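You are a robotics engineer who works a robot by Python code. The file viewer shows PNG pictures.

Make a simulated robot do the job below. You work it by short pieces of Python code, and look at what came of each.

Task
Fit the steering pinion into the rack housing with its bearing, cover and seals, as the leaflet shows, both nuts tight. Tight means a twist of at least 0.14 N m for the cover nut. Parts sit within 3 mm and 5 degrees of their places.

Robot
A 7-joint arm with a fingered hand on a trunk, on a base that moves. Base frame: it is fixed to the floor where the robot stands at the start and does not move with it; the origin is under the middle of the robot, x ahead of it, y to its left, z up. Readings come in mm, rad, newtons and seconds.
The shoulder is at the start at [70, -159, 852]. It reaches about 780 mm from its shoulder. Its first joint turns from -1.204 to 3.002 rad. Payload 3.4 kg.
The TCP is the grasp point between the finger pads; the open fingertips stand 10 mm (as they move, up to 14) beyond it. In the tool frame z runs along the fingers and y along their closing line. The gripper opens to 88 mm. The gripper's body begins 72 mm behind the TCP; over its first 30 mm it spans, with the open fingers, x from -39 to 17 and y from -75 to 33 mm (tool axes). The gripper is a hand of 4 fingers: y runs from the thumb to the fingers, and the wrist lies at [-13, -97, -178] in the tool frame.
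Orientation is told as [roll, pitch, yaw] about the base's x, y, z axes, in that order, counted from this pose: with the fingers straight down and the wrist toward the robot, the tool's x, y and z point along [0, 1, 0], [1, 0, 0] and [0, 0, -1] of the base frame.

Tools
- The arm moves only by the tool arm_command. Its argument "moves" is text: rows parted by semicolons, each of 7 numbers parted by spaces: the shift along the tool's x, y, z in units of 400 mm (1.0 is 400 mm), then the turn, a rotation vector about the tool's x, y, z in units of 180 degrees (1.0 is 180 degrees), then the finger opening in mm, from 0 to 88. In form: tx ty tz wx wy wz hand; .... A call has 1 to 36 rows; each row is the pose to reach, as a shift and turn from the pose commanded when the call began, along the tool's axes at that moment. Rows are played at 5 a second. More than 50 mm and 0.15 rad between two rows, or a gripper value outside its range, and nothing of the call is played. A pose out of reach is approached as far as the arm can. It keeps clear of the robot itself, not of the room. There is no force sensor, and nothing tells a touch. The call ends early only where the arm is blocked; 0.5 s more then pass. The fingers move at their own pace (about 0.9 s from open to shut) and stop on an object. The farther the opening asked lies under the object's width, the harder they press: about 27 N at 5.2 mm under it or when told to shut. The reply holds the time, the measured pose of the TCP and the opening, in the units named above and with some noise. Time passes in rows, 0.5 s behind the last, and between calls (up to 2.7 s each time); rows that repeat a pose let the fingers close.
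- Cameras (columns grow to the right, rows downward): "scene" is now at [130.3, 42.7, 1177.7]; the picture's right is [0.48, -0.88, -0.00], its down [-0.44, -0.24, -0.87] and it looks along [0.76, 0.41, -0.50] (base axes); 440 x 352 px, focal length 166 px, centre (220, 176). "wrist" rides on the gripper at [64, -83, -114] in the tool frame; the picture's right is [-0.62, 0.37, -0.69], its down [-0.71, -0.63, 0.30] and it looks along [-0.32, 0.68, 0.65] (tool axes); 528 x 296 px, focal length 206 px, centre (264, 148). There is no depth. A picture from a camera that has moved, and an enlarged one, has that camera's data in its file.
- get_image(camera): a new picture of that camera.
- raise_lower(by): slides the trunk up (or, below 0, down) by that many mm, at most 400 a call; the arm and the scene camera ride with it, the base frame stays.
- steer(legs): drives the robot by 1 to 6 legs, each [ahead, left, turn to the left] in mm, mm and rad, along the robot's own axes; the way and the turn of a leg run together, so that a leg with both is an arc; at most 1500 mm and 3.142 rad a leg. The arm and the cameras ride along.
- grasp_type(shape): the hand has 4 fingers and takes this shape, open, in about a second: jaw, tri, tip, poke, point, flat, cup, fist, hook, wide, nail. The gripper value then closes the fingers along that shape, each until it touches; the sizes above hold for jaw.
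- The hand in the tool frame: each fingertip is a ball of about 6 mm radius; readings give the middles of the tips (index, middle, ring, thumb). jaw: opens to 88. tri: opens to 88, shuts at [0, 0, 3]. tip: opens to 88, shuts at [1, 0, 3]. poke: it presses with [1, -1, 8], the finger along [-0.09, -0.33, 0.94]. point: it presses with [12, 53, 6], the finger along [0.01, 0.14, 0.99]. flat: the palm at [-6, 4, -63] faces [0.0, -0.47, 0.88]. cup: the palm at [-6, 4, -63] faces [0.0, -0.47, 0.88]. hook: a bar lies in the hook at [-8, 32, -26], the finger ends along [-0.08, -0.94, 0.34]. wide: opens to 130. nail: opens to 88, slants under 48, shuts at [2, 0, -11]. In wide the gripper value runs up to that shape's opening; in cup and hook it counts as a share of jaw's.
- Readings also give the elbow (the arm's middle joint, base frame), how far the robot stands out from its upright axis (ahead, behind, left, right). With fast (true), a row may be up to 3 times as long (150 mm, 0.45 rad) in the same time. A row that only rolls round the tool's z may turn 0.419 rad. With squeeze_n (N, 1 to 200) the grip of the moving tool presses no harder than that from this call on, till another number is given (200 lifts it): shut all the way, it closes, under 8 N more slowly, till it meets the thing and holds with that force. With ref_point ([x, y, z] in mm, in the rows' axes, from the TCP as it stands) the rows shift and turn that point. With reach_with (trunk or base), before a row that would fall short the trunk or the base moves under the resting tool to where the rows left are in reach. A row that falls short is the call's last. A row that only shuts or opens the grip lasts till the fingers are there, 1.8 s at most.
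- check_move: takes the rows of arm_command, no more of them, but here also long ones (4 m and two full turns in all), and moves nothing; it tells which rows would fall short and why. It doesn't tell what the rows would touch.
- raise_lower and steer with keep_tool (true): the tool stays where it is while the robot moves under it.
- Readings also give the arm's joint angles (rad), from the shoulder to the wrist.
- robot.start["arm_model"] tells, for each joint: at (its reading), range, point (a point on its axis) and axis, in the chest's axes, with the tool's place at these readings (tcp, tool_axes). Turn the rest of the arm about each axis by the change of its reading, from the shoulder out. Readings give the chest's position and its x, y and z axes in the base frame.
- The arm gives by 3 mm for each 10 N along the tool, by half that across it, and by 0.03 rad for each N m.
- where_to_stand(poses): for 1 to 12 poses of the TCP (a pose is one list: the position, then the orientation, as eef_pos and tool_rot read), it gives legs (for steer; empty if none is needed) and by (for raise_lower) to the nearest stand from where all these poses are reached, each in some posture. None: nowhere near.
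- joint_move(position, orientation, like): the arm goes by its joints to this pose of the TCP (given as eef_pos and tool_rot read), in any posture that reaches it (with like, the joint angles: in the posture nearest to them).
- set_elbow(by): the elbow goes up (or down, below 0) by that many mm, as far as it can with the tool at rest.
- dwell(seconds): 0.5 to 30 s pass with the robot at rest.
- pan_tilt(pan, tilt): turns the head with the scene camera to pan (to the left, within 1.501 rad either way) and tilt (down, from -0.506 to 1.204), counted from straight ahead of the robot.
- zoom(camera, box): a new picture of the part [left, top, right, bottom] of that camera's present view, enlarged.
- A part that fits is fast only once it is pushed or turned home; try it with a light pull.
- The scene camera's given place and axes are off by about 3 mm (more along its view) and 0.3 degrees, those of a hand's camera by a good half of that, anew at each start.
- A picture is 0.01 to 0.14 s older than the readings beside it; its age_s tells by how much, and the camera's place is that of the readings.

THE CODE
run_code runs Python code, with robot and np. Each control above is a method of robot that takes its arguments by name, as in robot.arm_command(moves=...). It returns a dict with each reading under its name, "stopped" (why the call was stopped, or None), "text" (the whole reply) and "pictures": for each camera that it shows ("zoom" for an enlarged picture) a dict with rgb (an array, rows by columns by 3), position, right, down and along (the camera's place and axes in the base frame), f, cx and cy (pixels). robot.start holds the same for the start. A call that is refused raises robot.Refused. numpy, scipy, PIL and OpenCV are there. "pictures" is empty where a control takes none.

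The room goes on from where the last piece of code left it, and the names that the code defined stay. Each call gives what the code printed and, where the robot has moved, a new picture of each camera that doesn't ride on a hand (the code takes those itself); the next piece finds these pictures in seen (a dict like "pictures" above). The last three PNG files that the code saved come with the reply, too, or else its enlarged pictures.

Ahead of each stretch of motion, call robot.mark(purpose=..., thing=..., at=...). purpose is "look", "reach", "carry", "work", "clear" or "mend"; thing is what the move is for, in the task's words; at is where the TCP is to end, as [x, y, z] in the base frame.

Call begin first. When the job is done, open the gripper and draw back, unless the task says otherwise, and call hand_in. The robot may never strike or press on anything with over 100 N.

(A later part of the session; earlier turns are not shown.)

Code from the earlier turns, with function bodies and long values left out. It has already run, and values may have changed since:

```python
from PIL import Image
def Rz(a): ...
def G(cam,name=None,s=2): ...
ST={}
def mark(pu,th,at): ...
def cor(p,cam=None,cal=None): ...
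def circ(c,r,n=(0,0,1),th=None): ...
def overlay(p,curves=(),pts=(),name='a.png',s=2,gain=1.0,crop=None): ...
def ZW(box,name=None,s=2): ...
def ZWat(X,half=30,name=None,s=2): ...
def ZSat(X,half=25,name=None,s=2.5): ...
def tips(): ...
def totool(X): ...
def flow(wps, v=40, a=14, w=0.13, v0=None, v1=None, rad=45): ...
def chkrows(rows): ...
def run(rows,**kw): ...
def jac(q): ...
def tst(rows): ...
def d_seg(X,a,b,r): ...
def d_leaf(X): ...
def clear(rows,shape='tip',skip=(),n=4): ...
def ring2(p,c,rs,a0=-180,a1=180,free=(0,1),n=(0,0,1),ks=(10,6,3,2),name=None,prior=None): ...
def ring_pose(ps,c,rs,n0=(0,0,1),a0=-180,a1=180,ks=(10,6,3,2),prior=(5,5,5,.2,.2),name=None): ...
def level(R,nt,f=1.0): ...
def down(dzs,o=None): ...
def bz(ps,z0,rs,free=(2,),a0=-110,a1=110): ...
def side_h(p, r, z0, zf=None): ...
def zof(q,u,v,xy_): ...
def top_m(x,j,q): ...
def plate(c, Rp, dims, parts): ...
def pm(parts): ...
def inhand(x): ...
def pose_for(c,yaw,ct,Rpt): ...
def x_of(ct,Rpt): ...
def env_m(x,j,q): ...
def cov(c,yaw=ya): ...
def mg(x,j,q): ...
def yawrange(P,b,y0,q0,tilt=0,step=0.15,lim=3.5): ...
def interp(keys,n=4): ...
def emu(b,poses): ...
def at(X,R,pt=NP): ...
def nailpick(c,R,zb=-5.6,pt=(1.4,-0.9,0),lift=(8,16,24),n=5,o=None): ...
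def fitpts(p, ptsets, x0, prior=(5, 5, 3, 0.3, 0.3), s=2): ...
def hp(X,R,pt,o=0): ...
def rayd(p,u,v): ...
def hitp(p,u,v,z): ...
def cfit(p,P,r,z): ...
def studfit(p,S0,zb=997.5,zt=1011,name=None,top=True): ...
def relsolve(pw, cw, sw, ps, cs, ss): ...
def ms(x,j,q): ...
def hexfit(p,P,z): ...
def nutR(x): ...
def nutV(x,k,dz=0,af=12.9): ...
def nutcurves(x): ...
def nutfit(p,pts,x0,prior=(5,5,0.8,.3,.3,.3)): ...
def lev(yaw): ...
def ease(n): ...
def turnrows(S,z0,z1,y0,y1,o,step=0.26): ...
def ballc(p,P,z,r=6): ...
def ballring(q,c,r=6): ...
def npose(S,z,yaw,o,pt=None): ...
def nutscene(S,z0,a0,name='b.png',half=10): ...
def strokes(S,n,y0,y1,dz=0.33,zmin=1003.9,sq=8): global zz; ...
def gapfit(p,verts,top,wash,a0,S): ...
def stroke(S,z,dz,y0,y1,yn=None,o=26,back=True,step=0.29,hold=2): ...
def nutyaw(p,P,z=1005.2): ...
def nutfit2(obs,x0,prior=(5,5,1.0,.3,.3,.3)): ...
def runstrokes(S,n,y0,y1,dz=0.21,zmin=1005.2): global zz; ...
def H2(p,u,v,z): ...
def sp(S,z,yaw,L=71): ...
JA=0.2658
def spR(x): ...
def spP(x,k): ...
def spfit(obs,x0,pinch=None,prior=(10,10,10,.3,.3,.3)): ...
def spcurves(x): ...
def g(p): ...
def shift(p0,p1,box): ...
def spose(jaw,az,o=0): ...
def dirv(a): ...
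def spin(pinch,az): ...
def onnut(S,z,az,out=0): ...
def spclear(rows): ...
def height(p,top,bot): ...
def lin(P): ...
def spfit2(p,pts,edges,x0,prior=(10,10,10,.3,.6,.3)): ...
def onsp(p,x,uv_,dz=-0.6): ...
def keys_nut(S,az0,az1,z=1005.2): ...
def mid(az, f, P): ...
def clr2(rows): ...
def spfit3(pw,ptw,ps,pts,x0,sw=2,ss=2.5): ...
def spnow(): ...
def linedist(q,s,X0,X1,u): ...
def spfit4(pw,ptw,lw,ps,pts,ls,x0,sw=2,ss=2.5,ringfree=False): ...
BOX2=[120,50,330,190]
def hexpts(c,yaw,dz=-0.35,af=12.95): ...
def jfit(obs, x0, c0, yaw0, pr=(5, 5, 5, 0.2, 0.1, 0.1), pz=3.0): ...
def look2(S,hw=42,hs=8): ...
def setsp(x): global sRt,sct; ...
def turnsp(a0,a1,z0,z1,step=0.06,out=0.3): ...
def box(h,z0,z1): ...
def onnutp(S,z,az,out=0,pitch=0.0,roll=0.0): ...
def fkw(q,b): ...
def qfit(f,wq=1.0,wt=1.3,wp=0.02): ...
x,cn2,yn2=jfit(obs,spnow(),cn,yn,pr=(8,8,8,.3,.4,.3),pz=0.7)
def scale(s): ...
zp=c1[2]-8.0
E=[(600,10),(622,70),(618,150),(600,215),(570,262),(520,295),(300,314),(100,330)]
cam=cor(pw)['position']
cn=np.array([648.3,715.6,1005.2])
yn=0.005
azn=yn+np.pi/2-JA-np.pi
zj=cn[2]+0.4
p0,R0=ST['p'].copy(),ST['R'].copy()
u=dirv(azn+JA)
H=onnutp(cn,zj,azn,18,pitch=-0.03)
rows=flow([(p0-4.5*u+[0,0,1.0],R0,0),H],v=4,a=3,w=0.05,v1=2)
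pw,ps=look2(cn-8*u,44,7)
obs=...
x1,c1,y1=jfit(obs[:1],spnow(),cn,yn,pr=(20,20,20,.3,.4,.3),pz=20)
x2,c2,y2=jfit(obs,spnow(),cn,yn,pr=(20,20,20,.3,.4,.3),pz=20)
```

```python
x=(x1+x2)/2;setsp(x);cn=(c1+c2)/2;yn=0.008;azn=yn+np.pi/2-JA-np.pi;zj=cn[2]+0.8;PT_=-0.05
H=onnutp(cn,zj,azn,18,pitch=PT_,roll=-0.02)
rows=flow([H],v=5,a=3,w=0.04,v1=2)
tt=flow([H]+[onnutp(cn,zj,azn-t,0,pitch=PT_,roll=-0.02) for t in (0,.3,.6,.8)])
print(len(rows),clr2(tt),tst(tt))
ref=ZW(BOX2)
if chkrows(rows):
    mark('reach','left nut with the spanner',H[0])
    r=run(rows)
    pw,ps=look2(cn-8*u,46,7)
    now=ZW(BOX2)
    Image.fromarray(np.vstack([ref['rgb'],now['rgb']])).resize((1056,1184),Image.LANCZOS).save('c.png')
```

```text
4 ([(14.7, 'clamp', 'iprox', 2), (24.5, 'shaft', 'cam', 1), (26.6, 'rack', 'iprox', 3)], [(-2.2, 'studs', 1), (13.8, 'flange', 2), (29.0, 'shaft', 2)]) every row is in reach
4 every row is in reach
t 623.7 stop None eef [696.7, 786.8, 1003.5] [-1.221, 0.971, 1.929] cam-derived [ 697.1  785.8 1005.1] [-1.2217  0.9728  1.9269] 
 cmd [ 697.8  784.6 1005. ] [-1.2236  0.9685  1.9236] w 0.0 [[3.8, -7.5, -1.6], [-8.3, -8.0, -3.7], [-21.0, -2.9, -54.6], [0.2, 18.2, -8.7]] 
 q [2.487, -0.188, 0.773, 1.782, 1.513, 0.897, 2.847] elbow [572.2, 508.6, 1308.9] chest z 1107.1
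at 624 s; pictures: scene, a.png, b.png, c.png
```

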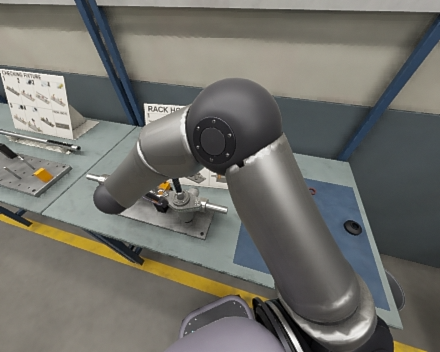

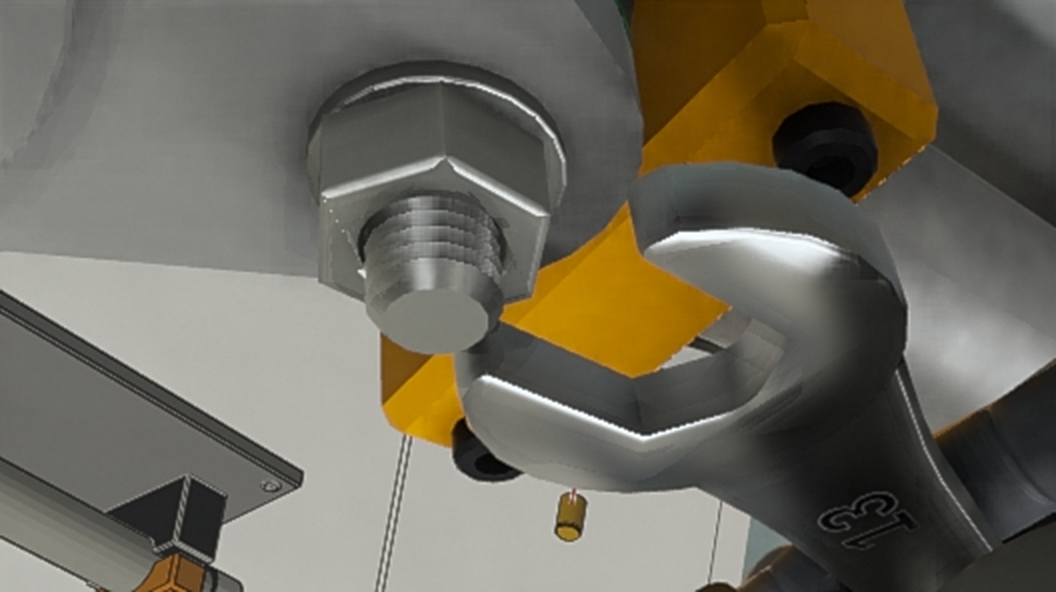

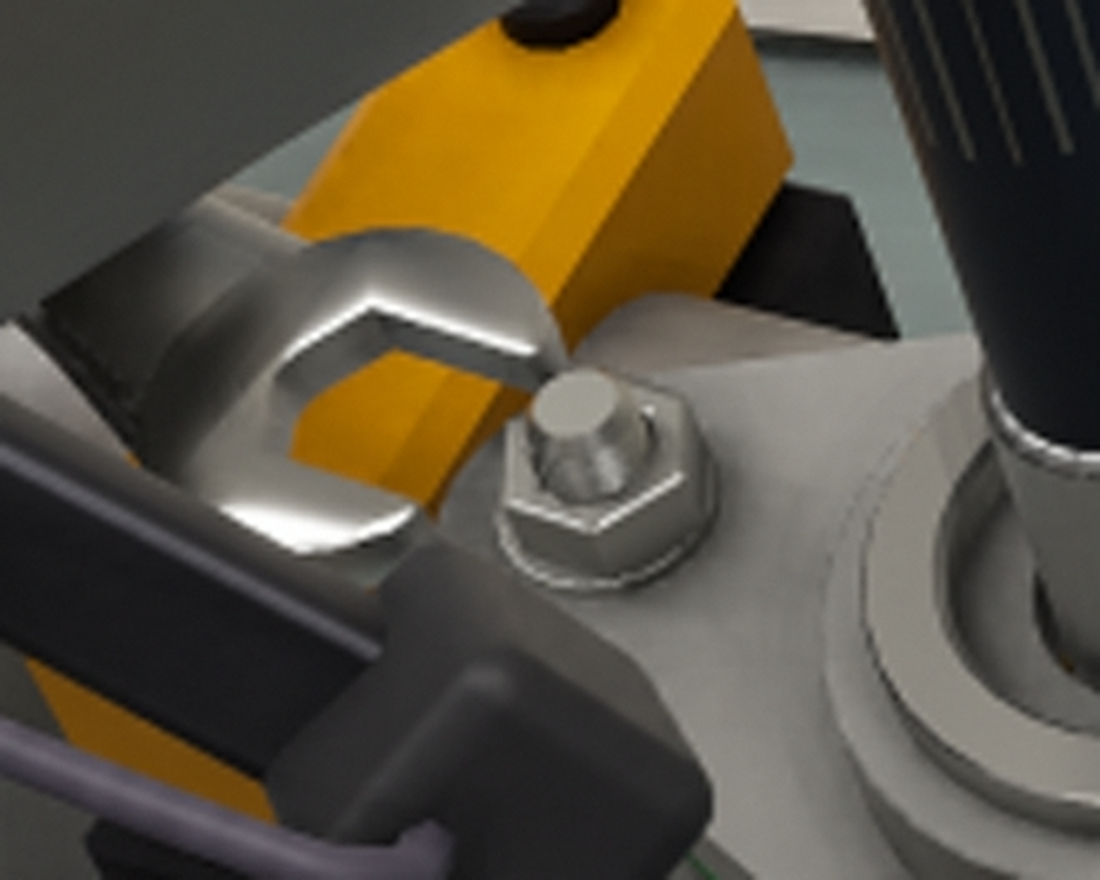

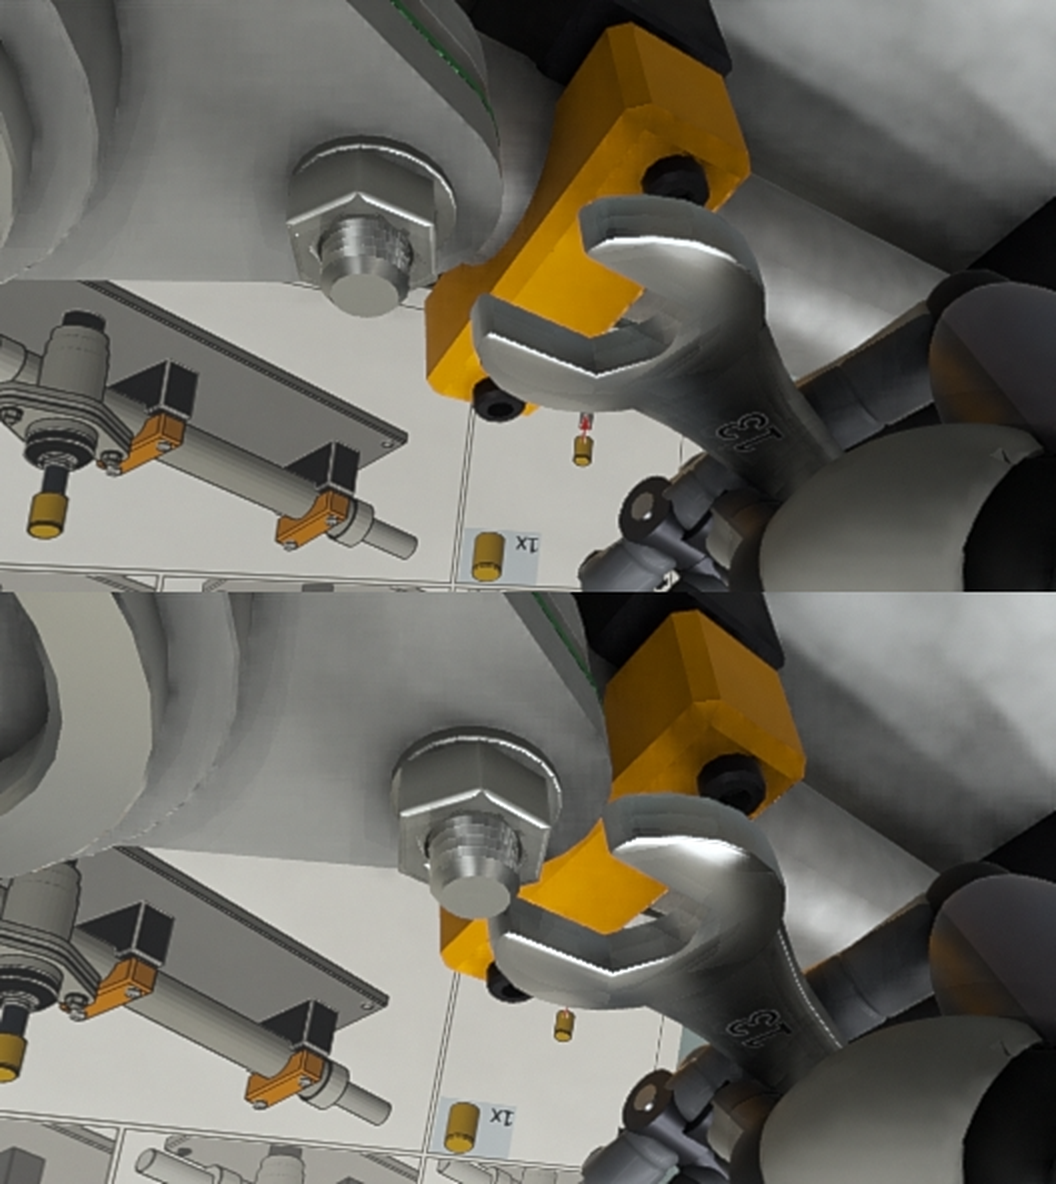

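```python
obs=[(pw,dict(D=(643,254),C=(788,338),B=(645,440),A=(478,378),Bb=(635,379),Db=(628,190)),[(320,196),(446,155),(551,213),(532,297),(319,281)],(433,321),[(866,520)]),
     (ps,dict(A=(538,352),B=(374,304),Bb=(390,348),D=(421,505)),[(503,504),(591,531),(684,477),(684,393)],(577,402),[])]
print(spnow().round(3))
x1,c1,y1=jfit(obs[:1],spnow(),cn,yn,pr=(20,20,20,.3,.4,.3),pz=20)
x2,c2,y2=jfit(obs,spnow(),cn,yn,pr=(20,20,20,.3,.4,.3),pz=20)
print(totool(x2[:3]),ST['R'].T@spR(x2))
pw_=ZWat(cn-8*u,46)
overlay(pw_,spcurves(x2)+[hexpts(c2,y2)],name='a.png',s=2,gain=1.2);
pz=ZWat(c2-9*u,27,'b.png',2)
```

```text
[ 647.021  730.203 1007.086   -1.829   -0.02    -0.05 ]
spanner [ 645.931  731.581 1008.002   -1.848    0.006   -0.063] nut [ 647.21  713.16 1006.36] yaw 0.0 d [0. 0. 0.] max res 1.4
  nut from jaw centre: ahead 18.41 left 1.48, jaw top 1.64 above nut top; jaw angle off flats -0.011
spanner [ 644.314  729.831 1009.807   -1.848   -0.016   -0.076] nut [ 647.89  713.66 1005.62] yaw 0.005 d [ 0.6  4.3 -0.9] max res 3.3
  nut from jaw centre: ahead 16.13 left 3.77, jaw top 4.19 above nut top; jaw angle off flats -0.016
[ 46.4455197  -22.65032972 -56.6973791 ] [[ 0.78384404  0.19143016 -0.59071399]
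 [-0.51880028 -0.32086001 -0.79239834]
 [-0.34122544  0.92757929 -0.15219019]]
at 624 s; pictures: a.png, b.png
```

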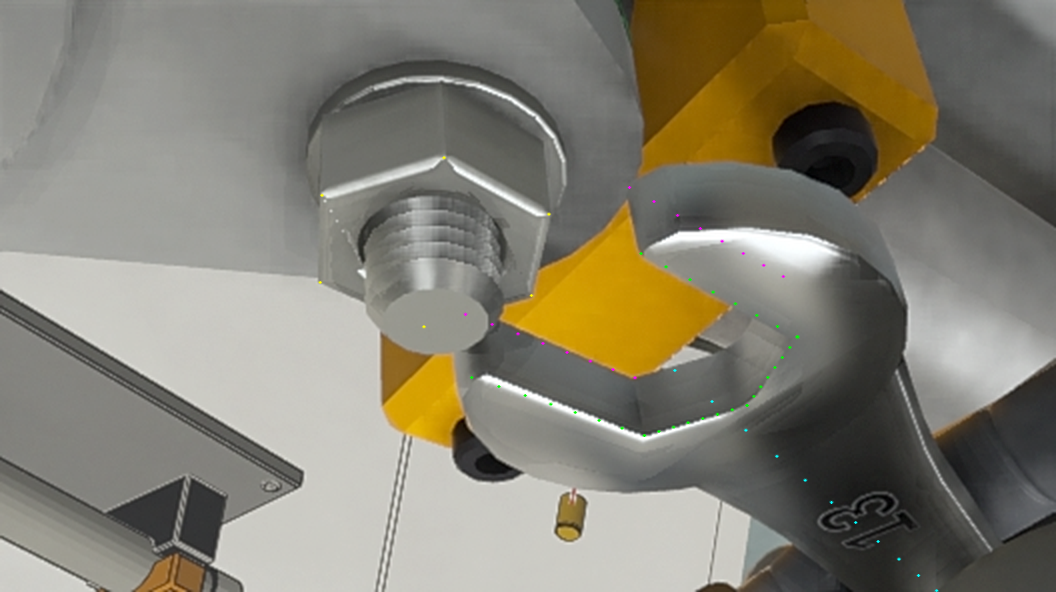

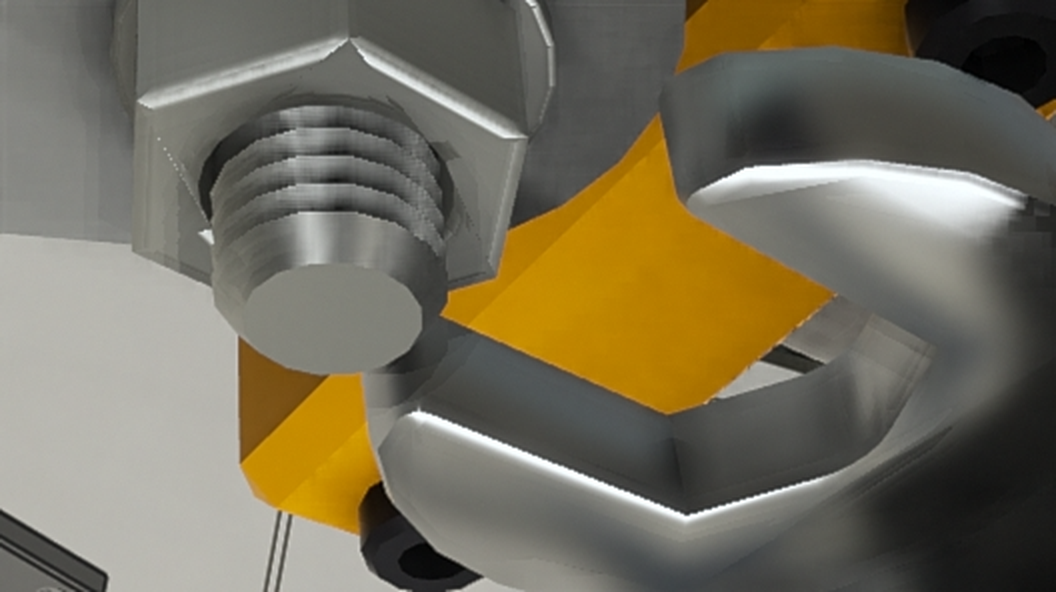

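```python
def tri(pa,ua,pb,ub,d=np.zeros(3)):
    A=[];b=[]
    for p_,u_,sh in ((pa,ua,0),(pb,ub,d)):
        o,dd=rayd(p_,*u_);dd=dd/np.linalg.norm(dd);P=np.eye(3)-np.outer(dd,dd);A.append(P);b.append(P@(o-sh))
    A=np.vstack(A);b=np.concatenate(b);X=np.linalg.lstsq(A,b,rcond=None)[0];return X,np.abs(A@X-b).max()
d=np.array([0.6,4.3,-0.9]);Rj=Rz(-(azn+JA))
F=dict(stud=((433,321),(577,402)),n1=((551,213),(503,504)),n2=((446,155),(591,531)),n3=((320,196),(684,477)),B=((645,440),(374,304)),Bb=((635,379),(390,348)),A=((482,377),(534,351)),D=((643,254),(421,505)))
for k,(a,b) in F.items():
    X,e=tri(pw,a,ps,b,d);print(k,(Rj@(X-c2)).round(2),round(e,2))
zs=ZSat(c2-9*u,5,'a.png',2.5)
```

```text
stud [0.06 0.22 5.23] 0.02
n1 [-4.18 -6.09 -1.03] 0.08
n2 [ 3.06 -5.86 -1.44] 0.05
n3 [ 7.71 -0.2  -0.02] 0.01
B [-19.25   3.24   4.73] 0.11
Bb [-19.24   3.13  -0.53] 0.02
A [-5.65  3.36  4.89] 0.04
D [ -5.55 -11.69   5.75] 0.12
at 624 s; pictures: a.png
```

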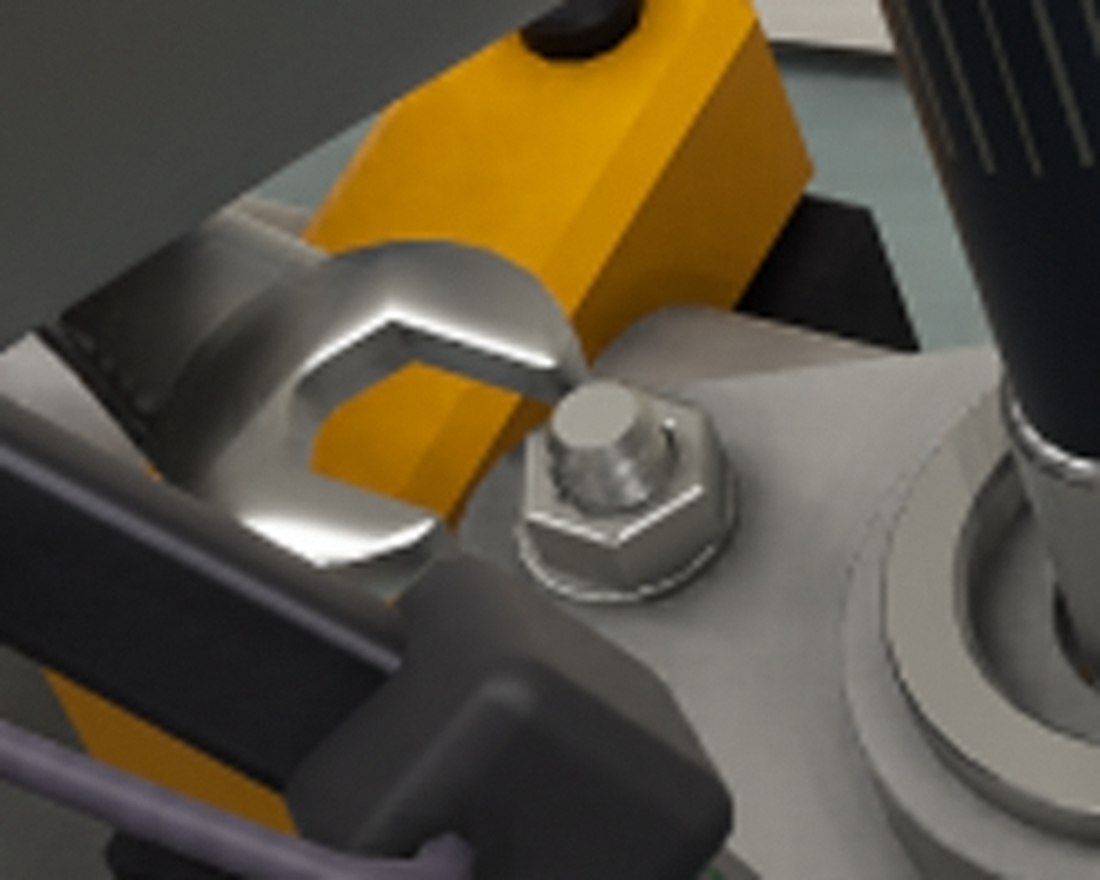

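```python
x=x2.copy();x[:3]+=Rj.T@np.array([0.4,-0.4,0.6])
setsp(x);cn=c2;yn=0.005;azn=yn+np.pi/2-JA-np.pi;zj=cn[2]-0.2;PT_=-0.06
H=onnutp(cn,zj,azn,16,pitch=PT_,roll=-0.01)
rows=flow([H],v=3,a=3,w=0.04,v1=2);print(len(rows))
r=run(rows)
pw,ps=look2(cn-7*u,42,5)
```

```text
2
t 624.8 stop None eef [701.4, 787.9, 999.9] [-1.241, 0.96, 1.922] cam-derived [ 699.2  786.7 1000.3] [-1.2429  0.9615  1.9241] 
 cmd [ 700.8  785.8 1001.3] [-1.2488  0.9594  1.9198] w 0.0 [[3.8, -7.5, -1.6], [-8.3, -8.0, -3.7], [-21.0, -2.9, -54.6], [0.2, 18.2, -8.7]] 
 q [2.463, -0.175, 0.775, 1.792, 1.45, 0.906, 2.882] elbow [580.8, 505.8, 1303.6] chest z 1107.3
at 625 s; pictures: scene, a.png, b.png
```

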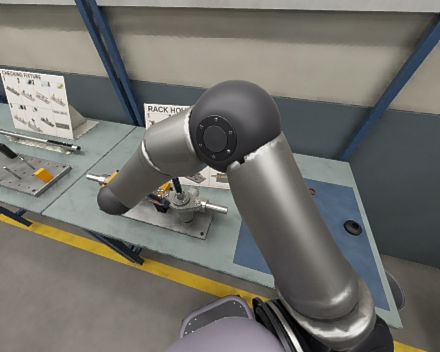

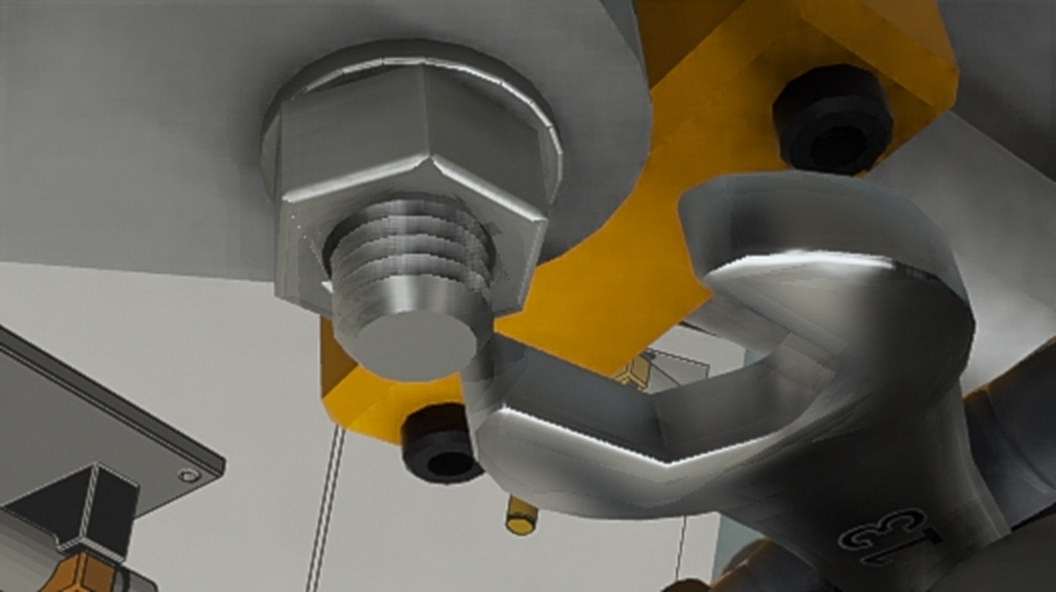

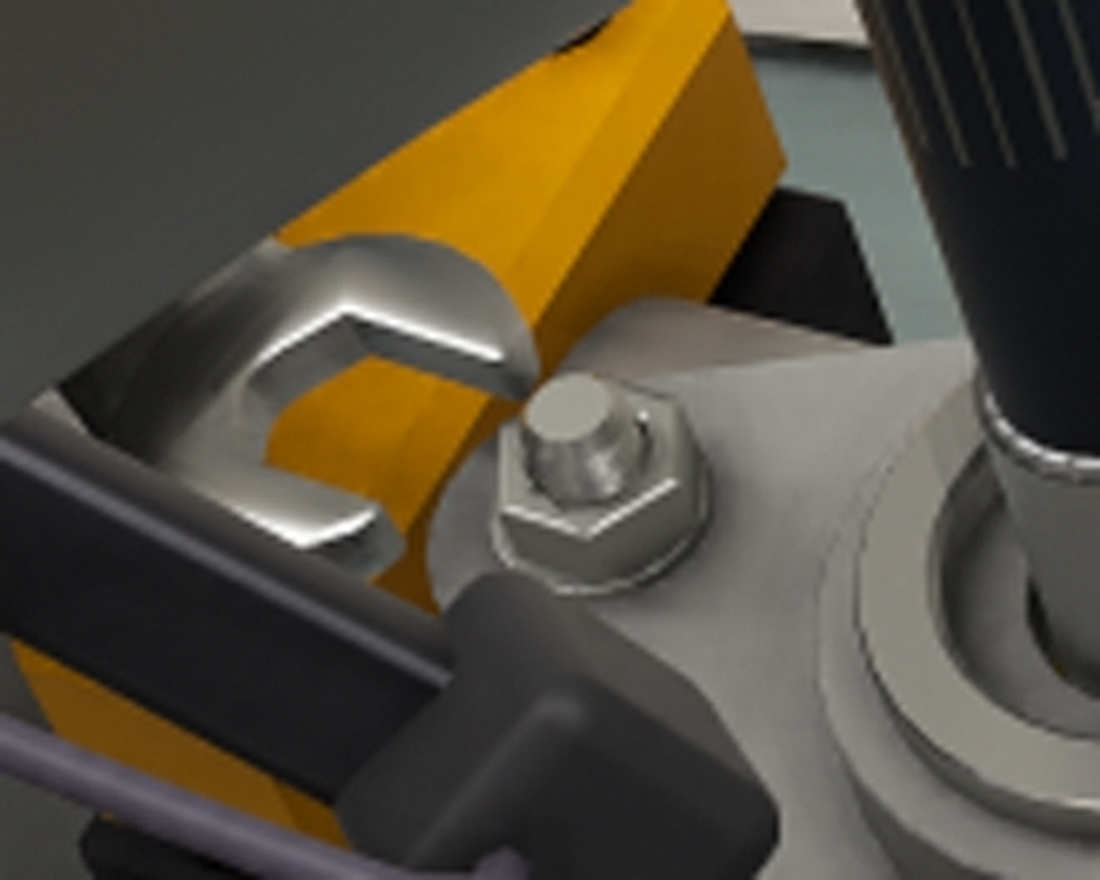

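```python
obs=[(pw,dict(D=(700,283),C=(838,372),B=(668,466),A=(498,409),Ab=(488,333),Bb=(653,395),Db=(680,206)),[(281,198),(429,153),(547,219),(523,314),(274,294)],(412,346),[(890,540)]),
     (ps,dict(A=(507,358),B=(350,313),Bb=(366,357),D=(378,505)),[(496,510),(585,536),(677,483),(676,397)],(568,407),[])]
print(spnow().round(3))
x2,c2,y2=jfit(obs,spnow(),cn,yn,pr=(20,20,20,.3,.4,.3),pz=20)
print(totool(x2[:3]),ST['R'].T@spR(x2))
now=ZW([130,40,430,296],'a.png',2)
G('wrist','b.png',2)
p2=ZSat(np.array([660,800,1000]),45,'c.png',2.5)
```

```text
[ 647.813  729.661 1005.416   -1.832   -0.01    -0.06 ]
spanner [ 645.136  731.954 1009.682   -1.881   -0.032   -0.121] nut [ 648.72  713.33 1006.36] yaw 0.009 d [ 0.   5.1 -2.3] max res 4.4
  nut from jaw centre: ahead 18.45 left 4.41, jaw top 3.32 above nut top; jaw angle off flats -0.054
[ 42.32686322 -25.01216783 -60.43909027] [[ 0.73589781  0.2460572  -0.63080129]
 [-0.54932348 -0.32770062 -0.7686716 ]
 [-0.39585115  0.9121777  -0.10598917]]
at 625 s; pictures: a.png, b.png, c.png
```

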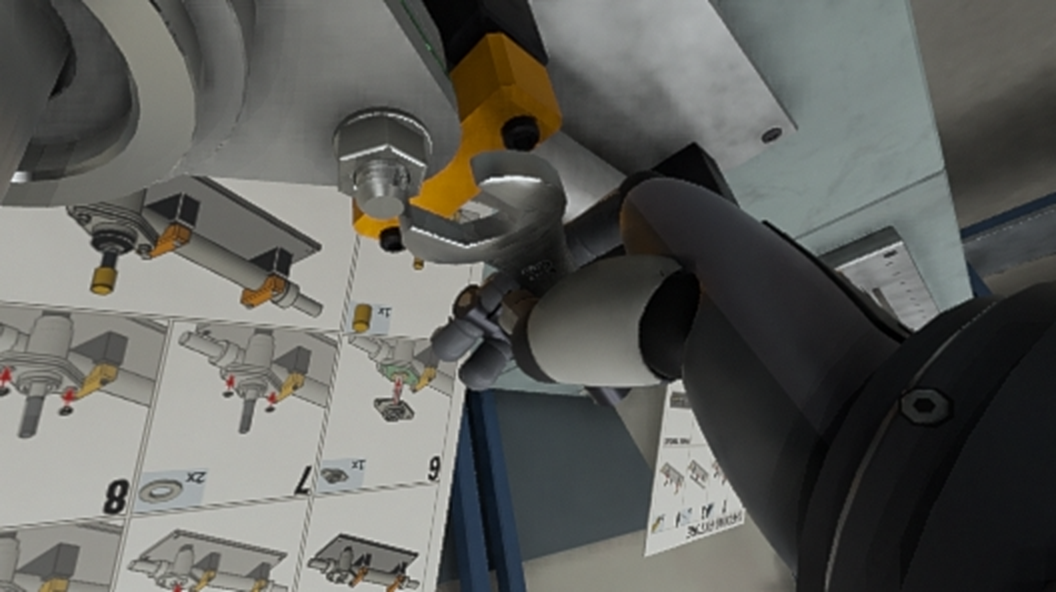

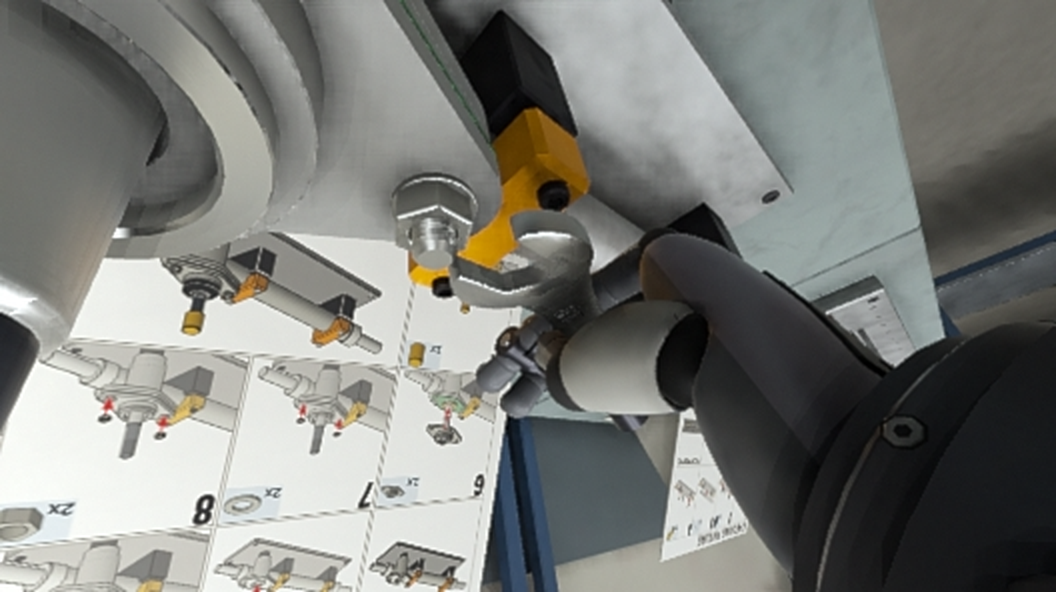

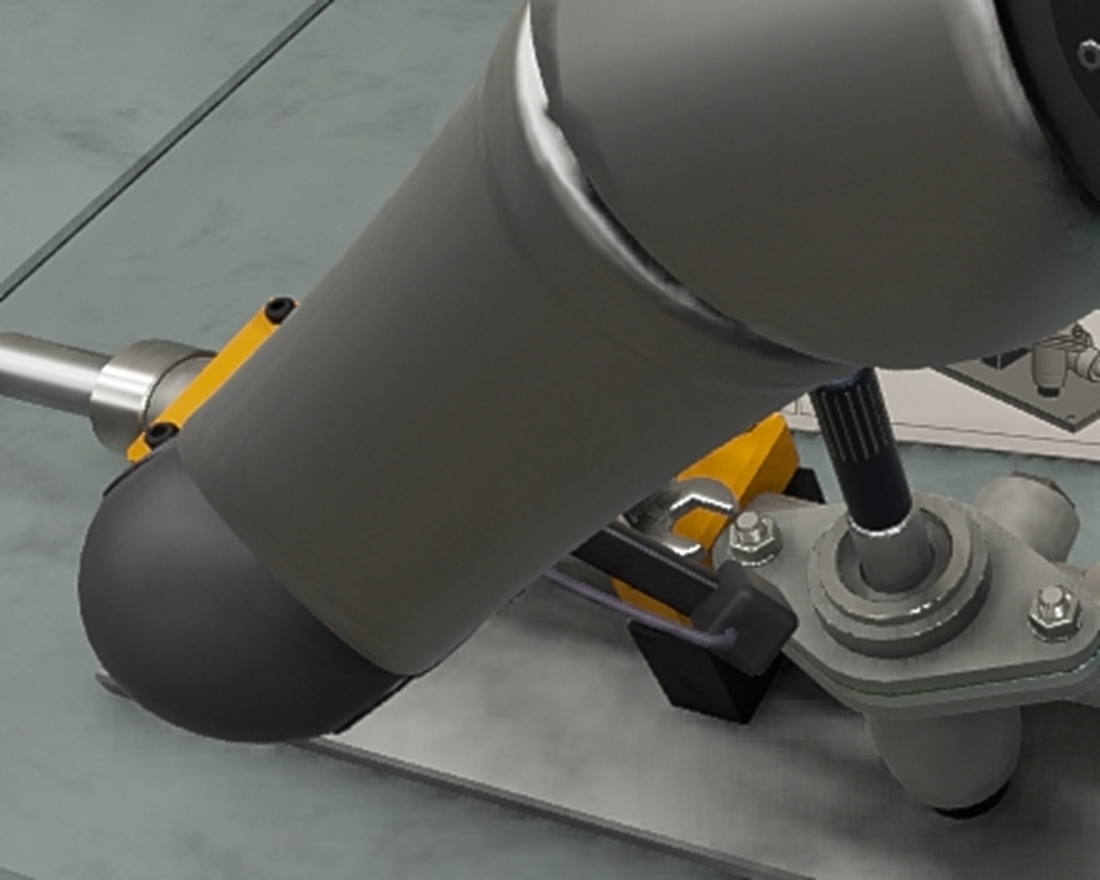

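```python
x=x2.copy()
setsp(x);cn=c2.copy();azn=0.007+np.pi/2-JA-np.pi;zj=cn[2]+0.3;PT_=-0.10
H=onnutp(cn,zj,azn-0.02,17,pitch=PT_,roll=-0.03)
rows=flow([H],v=3,a=3,w=0.03,v1=2);rows+=[rows[-1]]*2
tt=flow([H]+[onnutp(cn,zj,azn-t,0,pitch=PT_,roll=-0.03) for t in (0,.3,.6,.8)])
print(len(rows),clr2(tt),tst(tt))
ref=ZW(BOX2)
r=run(rows,squeeze_n=10)
pw,ps=look2(cn-7*u,44,5)
now=ZW(BOX2)
Image.fromarray(np.vstack([ref['rgb'],now['rgb']])).resize((1056,1184),Image.LANCZOS).save('c.png')
```

```text
4 ([(8.4, 'clamp', 'iprox', 3), (14.9, 'shaft', 'cam', 0), (20.5, 'rack', 'iprox', 7)], [(-2.1, 'studs', 1), (12.8, 'flange', 1), (28.6, 'clamp', 5)]) every row is in reach
t 625.8 stop None eef [702.8, 788.1, 999.6] [-1.269, 0.946, 1.937] cam-derived [702.  788.3 999.2] [-1.2707  0.9465  1.9347] 
 cmd [702.9 786.1 999.8] [-1.2732  0.9434  1.932 ] w 0.0 [[5.1, -4.3, 1.0], [-7.9, -6.0, -1.2], [-22.2, -3.9, -55.0], [0.5, 16.6, -7.0]] 
 q [2.47, -0.164, 0.761, 1.822, 1.386, 0.874, 2.922] elbow [577.9, 505.0, 1308.8] chest z 1107.3
at 626 s; pictures: scene, a.png, b.png, c.png
```

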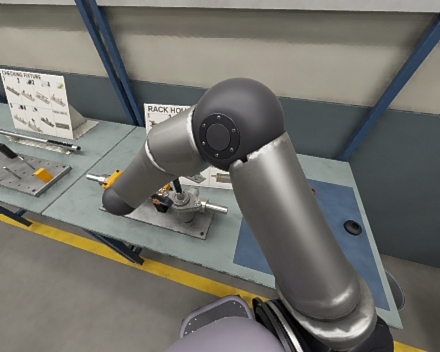

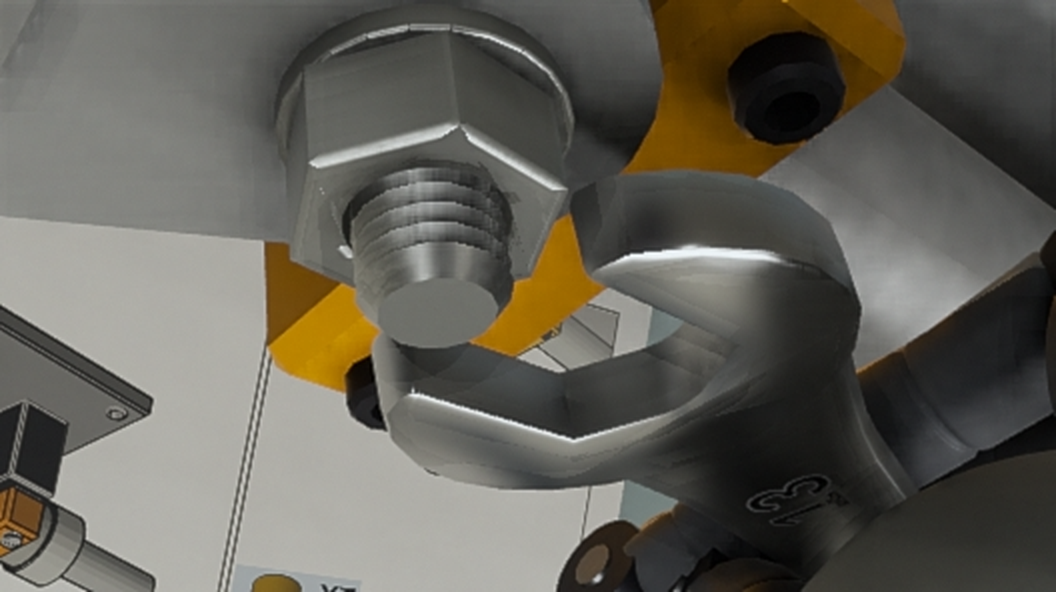

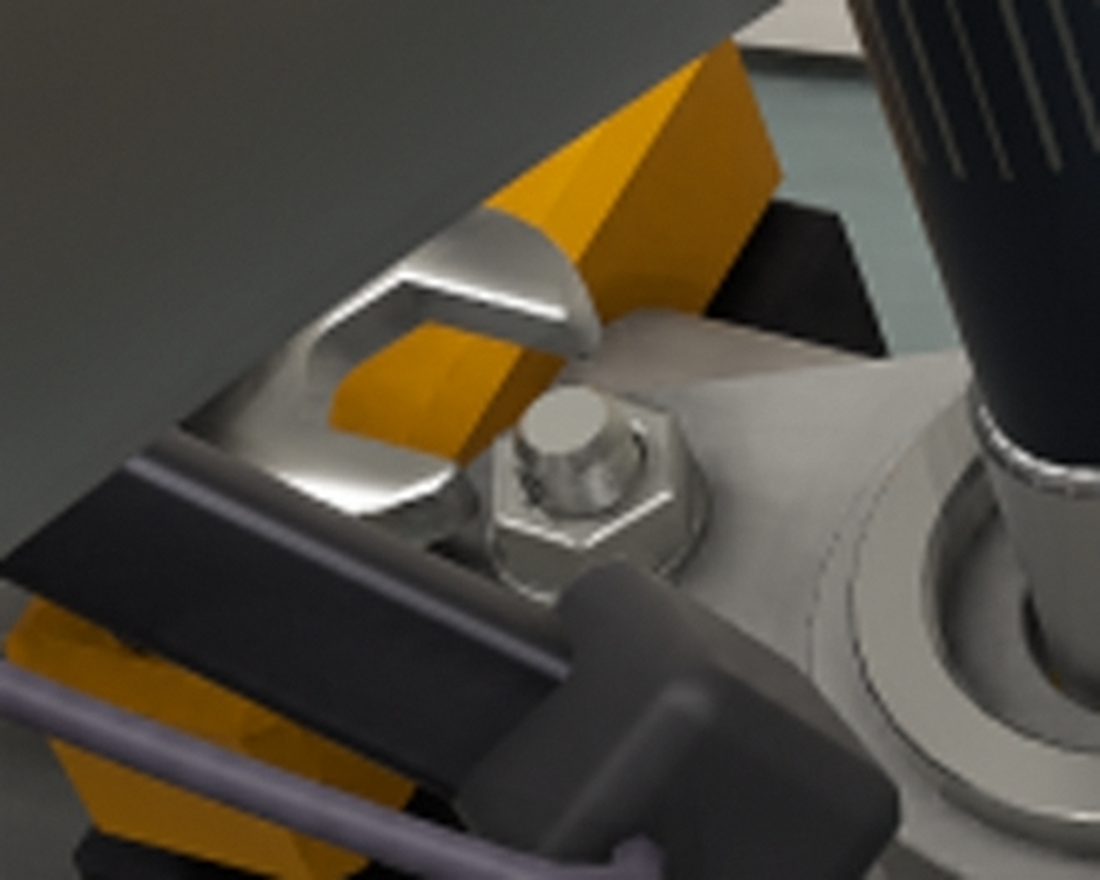

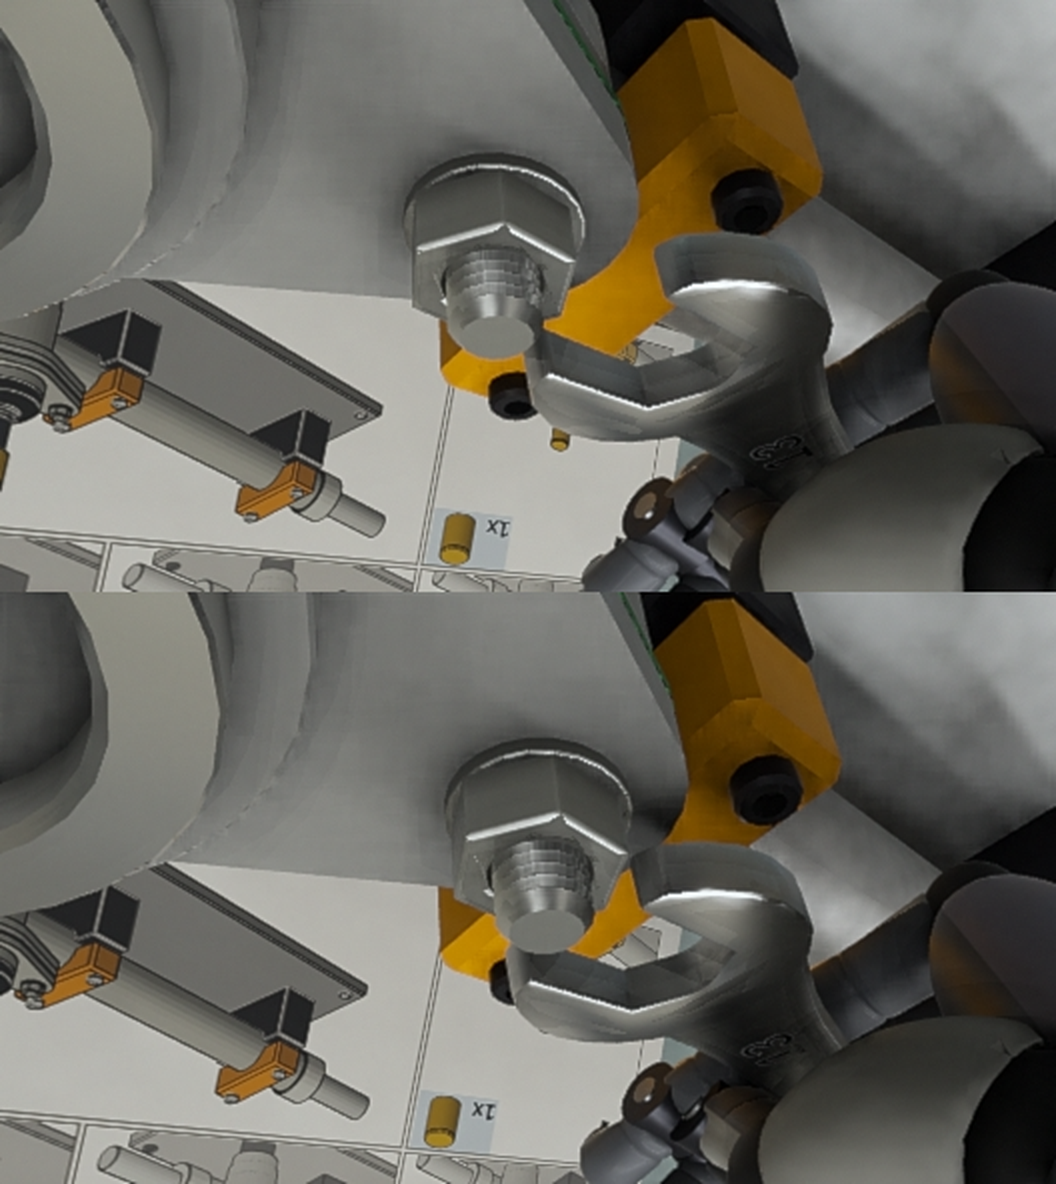

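```python
obs=[(pw,dict(D=(592,276),C=(738,344),B=(575,441),A=(407,394),Bb=(563,371),Db=(570,200)),[(309,165),(459,122),(567,191),(531,277),(292,262)],(437,314),[(797,503)]),
     (ps,dict(A=(568,316),B=(409,279),Bb=(424,322),D=(459,463),Ab=(585,358)),[(493,521),(582,549),(674,496),(673,411)],(564,420),[])]
print(spnow().round(3))
x2,c2,y2=jfit(obs,spnow(),cn,yn,pr=(20,20,20,.3,.4,.3),pz=20)
print(totool(x2[:3]),ST['R'].T@spR(x2))
def trirel(F,d):
    T={k:tri(pw,a,ps,b,d)[0] for k,(a,b) in F.items()};c=T['stud']-[0,0,5.6]
    for k,X in T.items(): print(k,(Rj@(X-c)).round(2))
trirel(dict(stud=((437,314),(564,420)),n1=((567,191),(493,521)),n2=((459,122),(582,549)),n3=((309,165),(674,496)),B=((575,441),(409,279)),Bb=((563,371),(424,322)),A=((411,393),(565,315)),D=((592,276),(459,463))),np.array([0.3,4.7,-1.5]))
pw_=ZWat(cn-7*u,44)
overlay(pw_,spcurves(x2)+[hexpts(c2,y2)],name='a.png',s=2,gain=1.2);
```

```text
[ 648.941  730.325 1006.658   -1.85    -0.03    -0.1  ]
spanner [ 651.221  730.284 1006.771   -1.819   -0.024   -0.109] nut [ 648.31  712.77 1005.63] yaw 0.009 d [ 0.7  5.8 -2.1] max res 3.3
  nut from jaw centre: ahead 17.46 left -3.22, jaw top 1.14 above nut top; jaw angle off flats 0.009
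[ 42.2958417  -25.59852668 -58.23246218] [[ 0.73669879  0.21760997 -0.64025057]
 [-0.56666824 -0.31799043 -0.7601113 ]
 [-0.36900135  0.92278274 -0.11095051]]
stud [0.  0.  5.6]
n1 [-4.09 -6.32 -0.55]
n2 [ 2.5  -5.45 -2.21]
n3 [ 8.39 -0.86  0.86]
B [-20.15   9.19   2.24]
Bb [-20.76   9.56  -3.79]
A [-6.76  9.81  2.87]
D [-7.39 -4.33  2.48]
at 626 s; pictures: a.png
```

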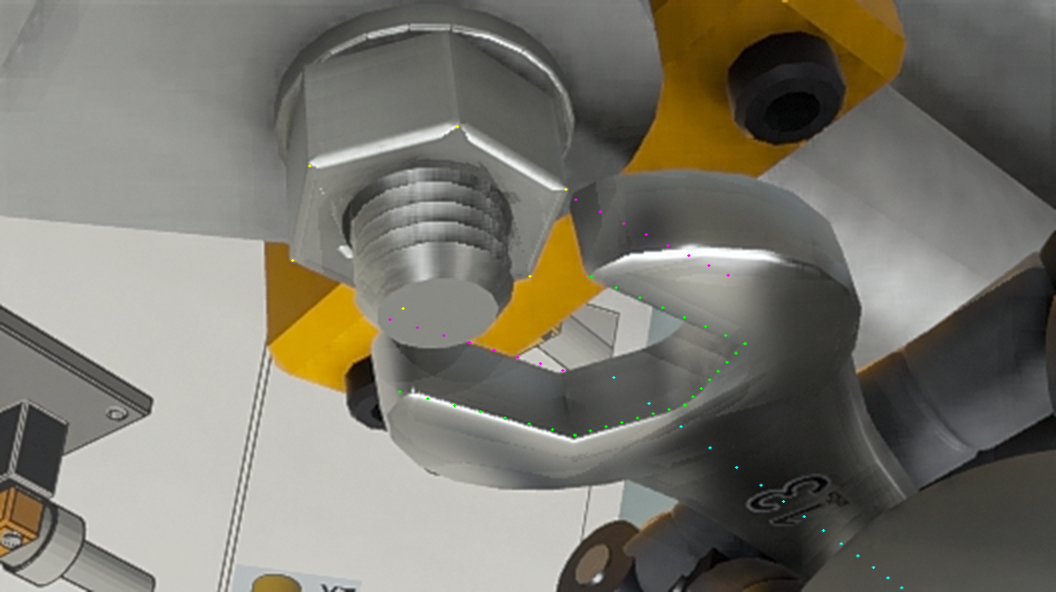

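```python
x=x2.copy();x[:3]+=Rj.T@np.array([0.2,-0.3,0.35])
setsp(x);cn=c2.copy();zj=cn[2]+0.1;PT_=-0.105;RL_=-0.025;azn=x[3]
rows=[onnutp(cn+Rj.T@np.array([0,1.2,0]),zj+0.6,azn,16.8,pitch=PT_,roll=RL_),onnutp(cn,zj,azn,16,pitch=PT_,roll=RL_),onnutp(cn,zj,azn,15.3,pitch=PT_,roll=RL_)]
ref=now
r=run(rows)
pw,ps=look2(cn-7*u,44,5)
now=ZW(BOX2)
Image.fromarray(np.vstack([ref['rgb'],now['rgb']])).resize((1056,1184),Image.LANCZOS).save('c.png')
```

```text
t 627.0 stop None eef [701.3, 787.8, 997.7] [-1.271, 0.937, 1.936] cam-derived [699.3 787.2 999. ] [-1.2723  0.9371  1.9342] 
 cmd [700.  784.1 998.6] [-1.2753  0.9393  1.9302] w 0.0 [[5.6, -3.3, 0.9], [-7.9, -6.0, -1.2], [-22.2, -3.9, -55.0], [1.6, 15.6, -6.3]] 
 q [2.429, -0.12, 0.801, 1.836, 1.335, 0.93, 2.929] elbow [594.6, 502.9, 1302.6] chest z 1107.1
at 627 s; pictures: scene, a.png, b.png, c.png
```

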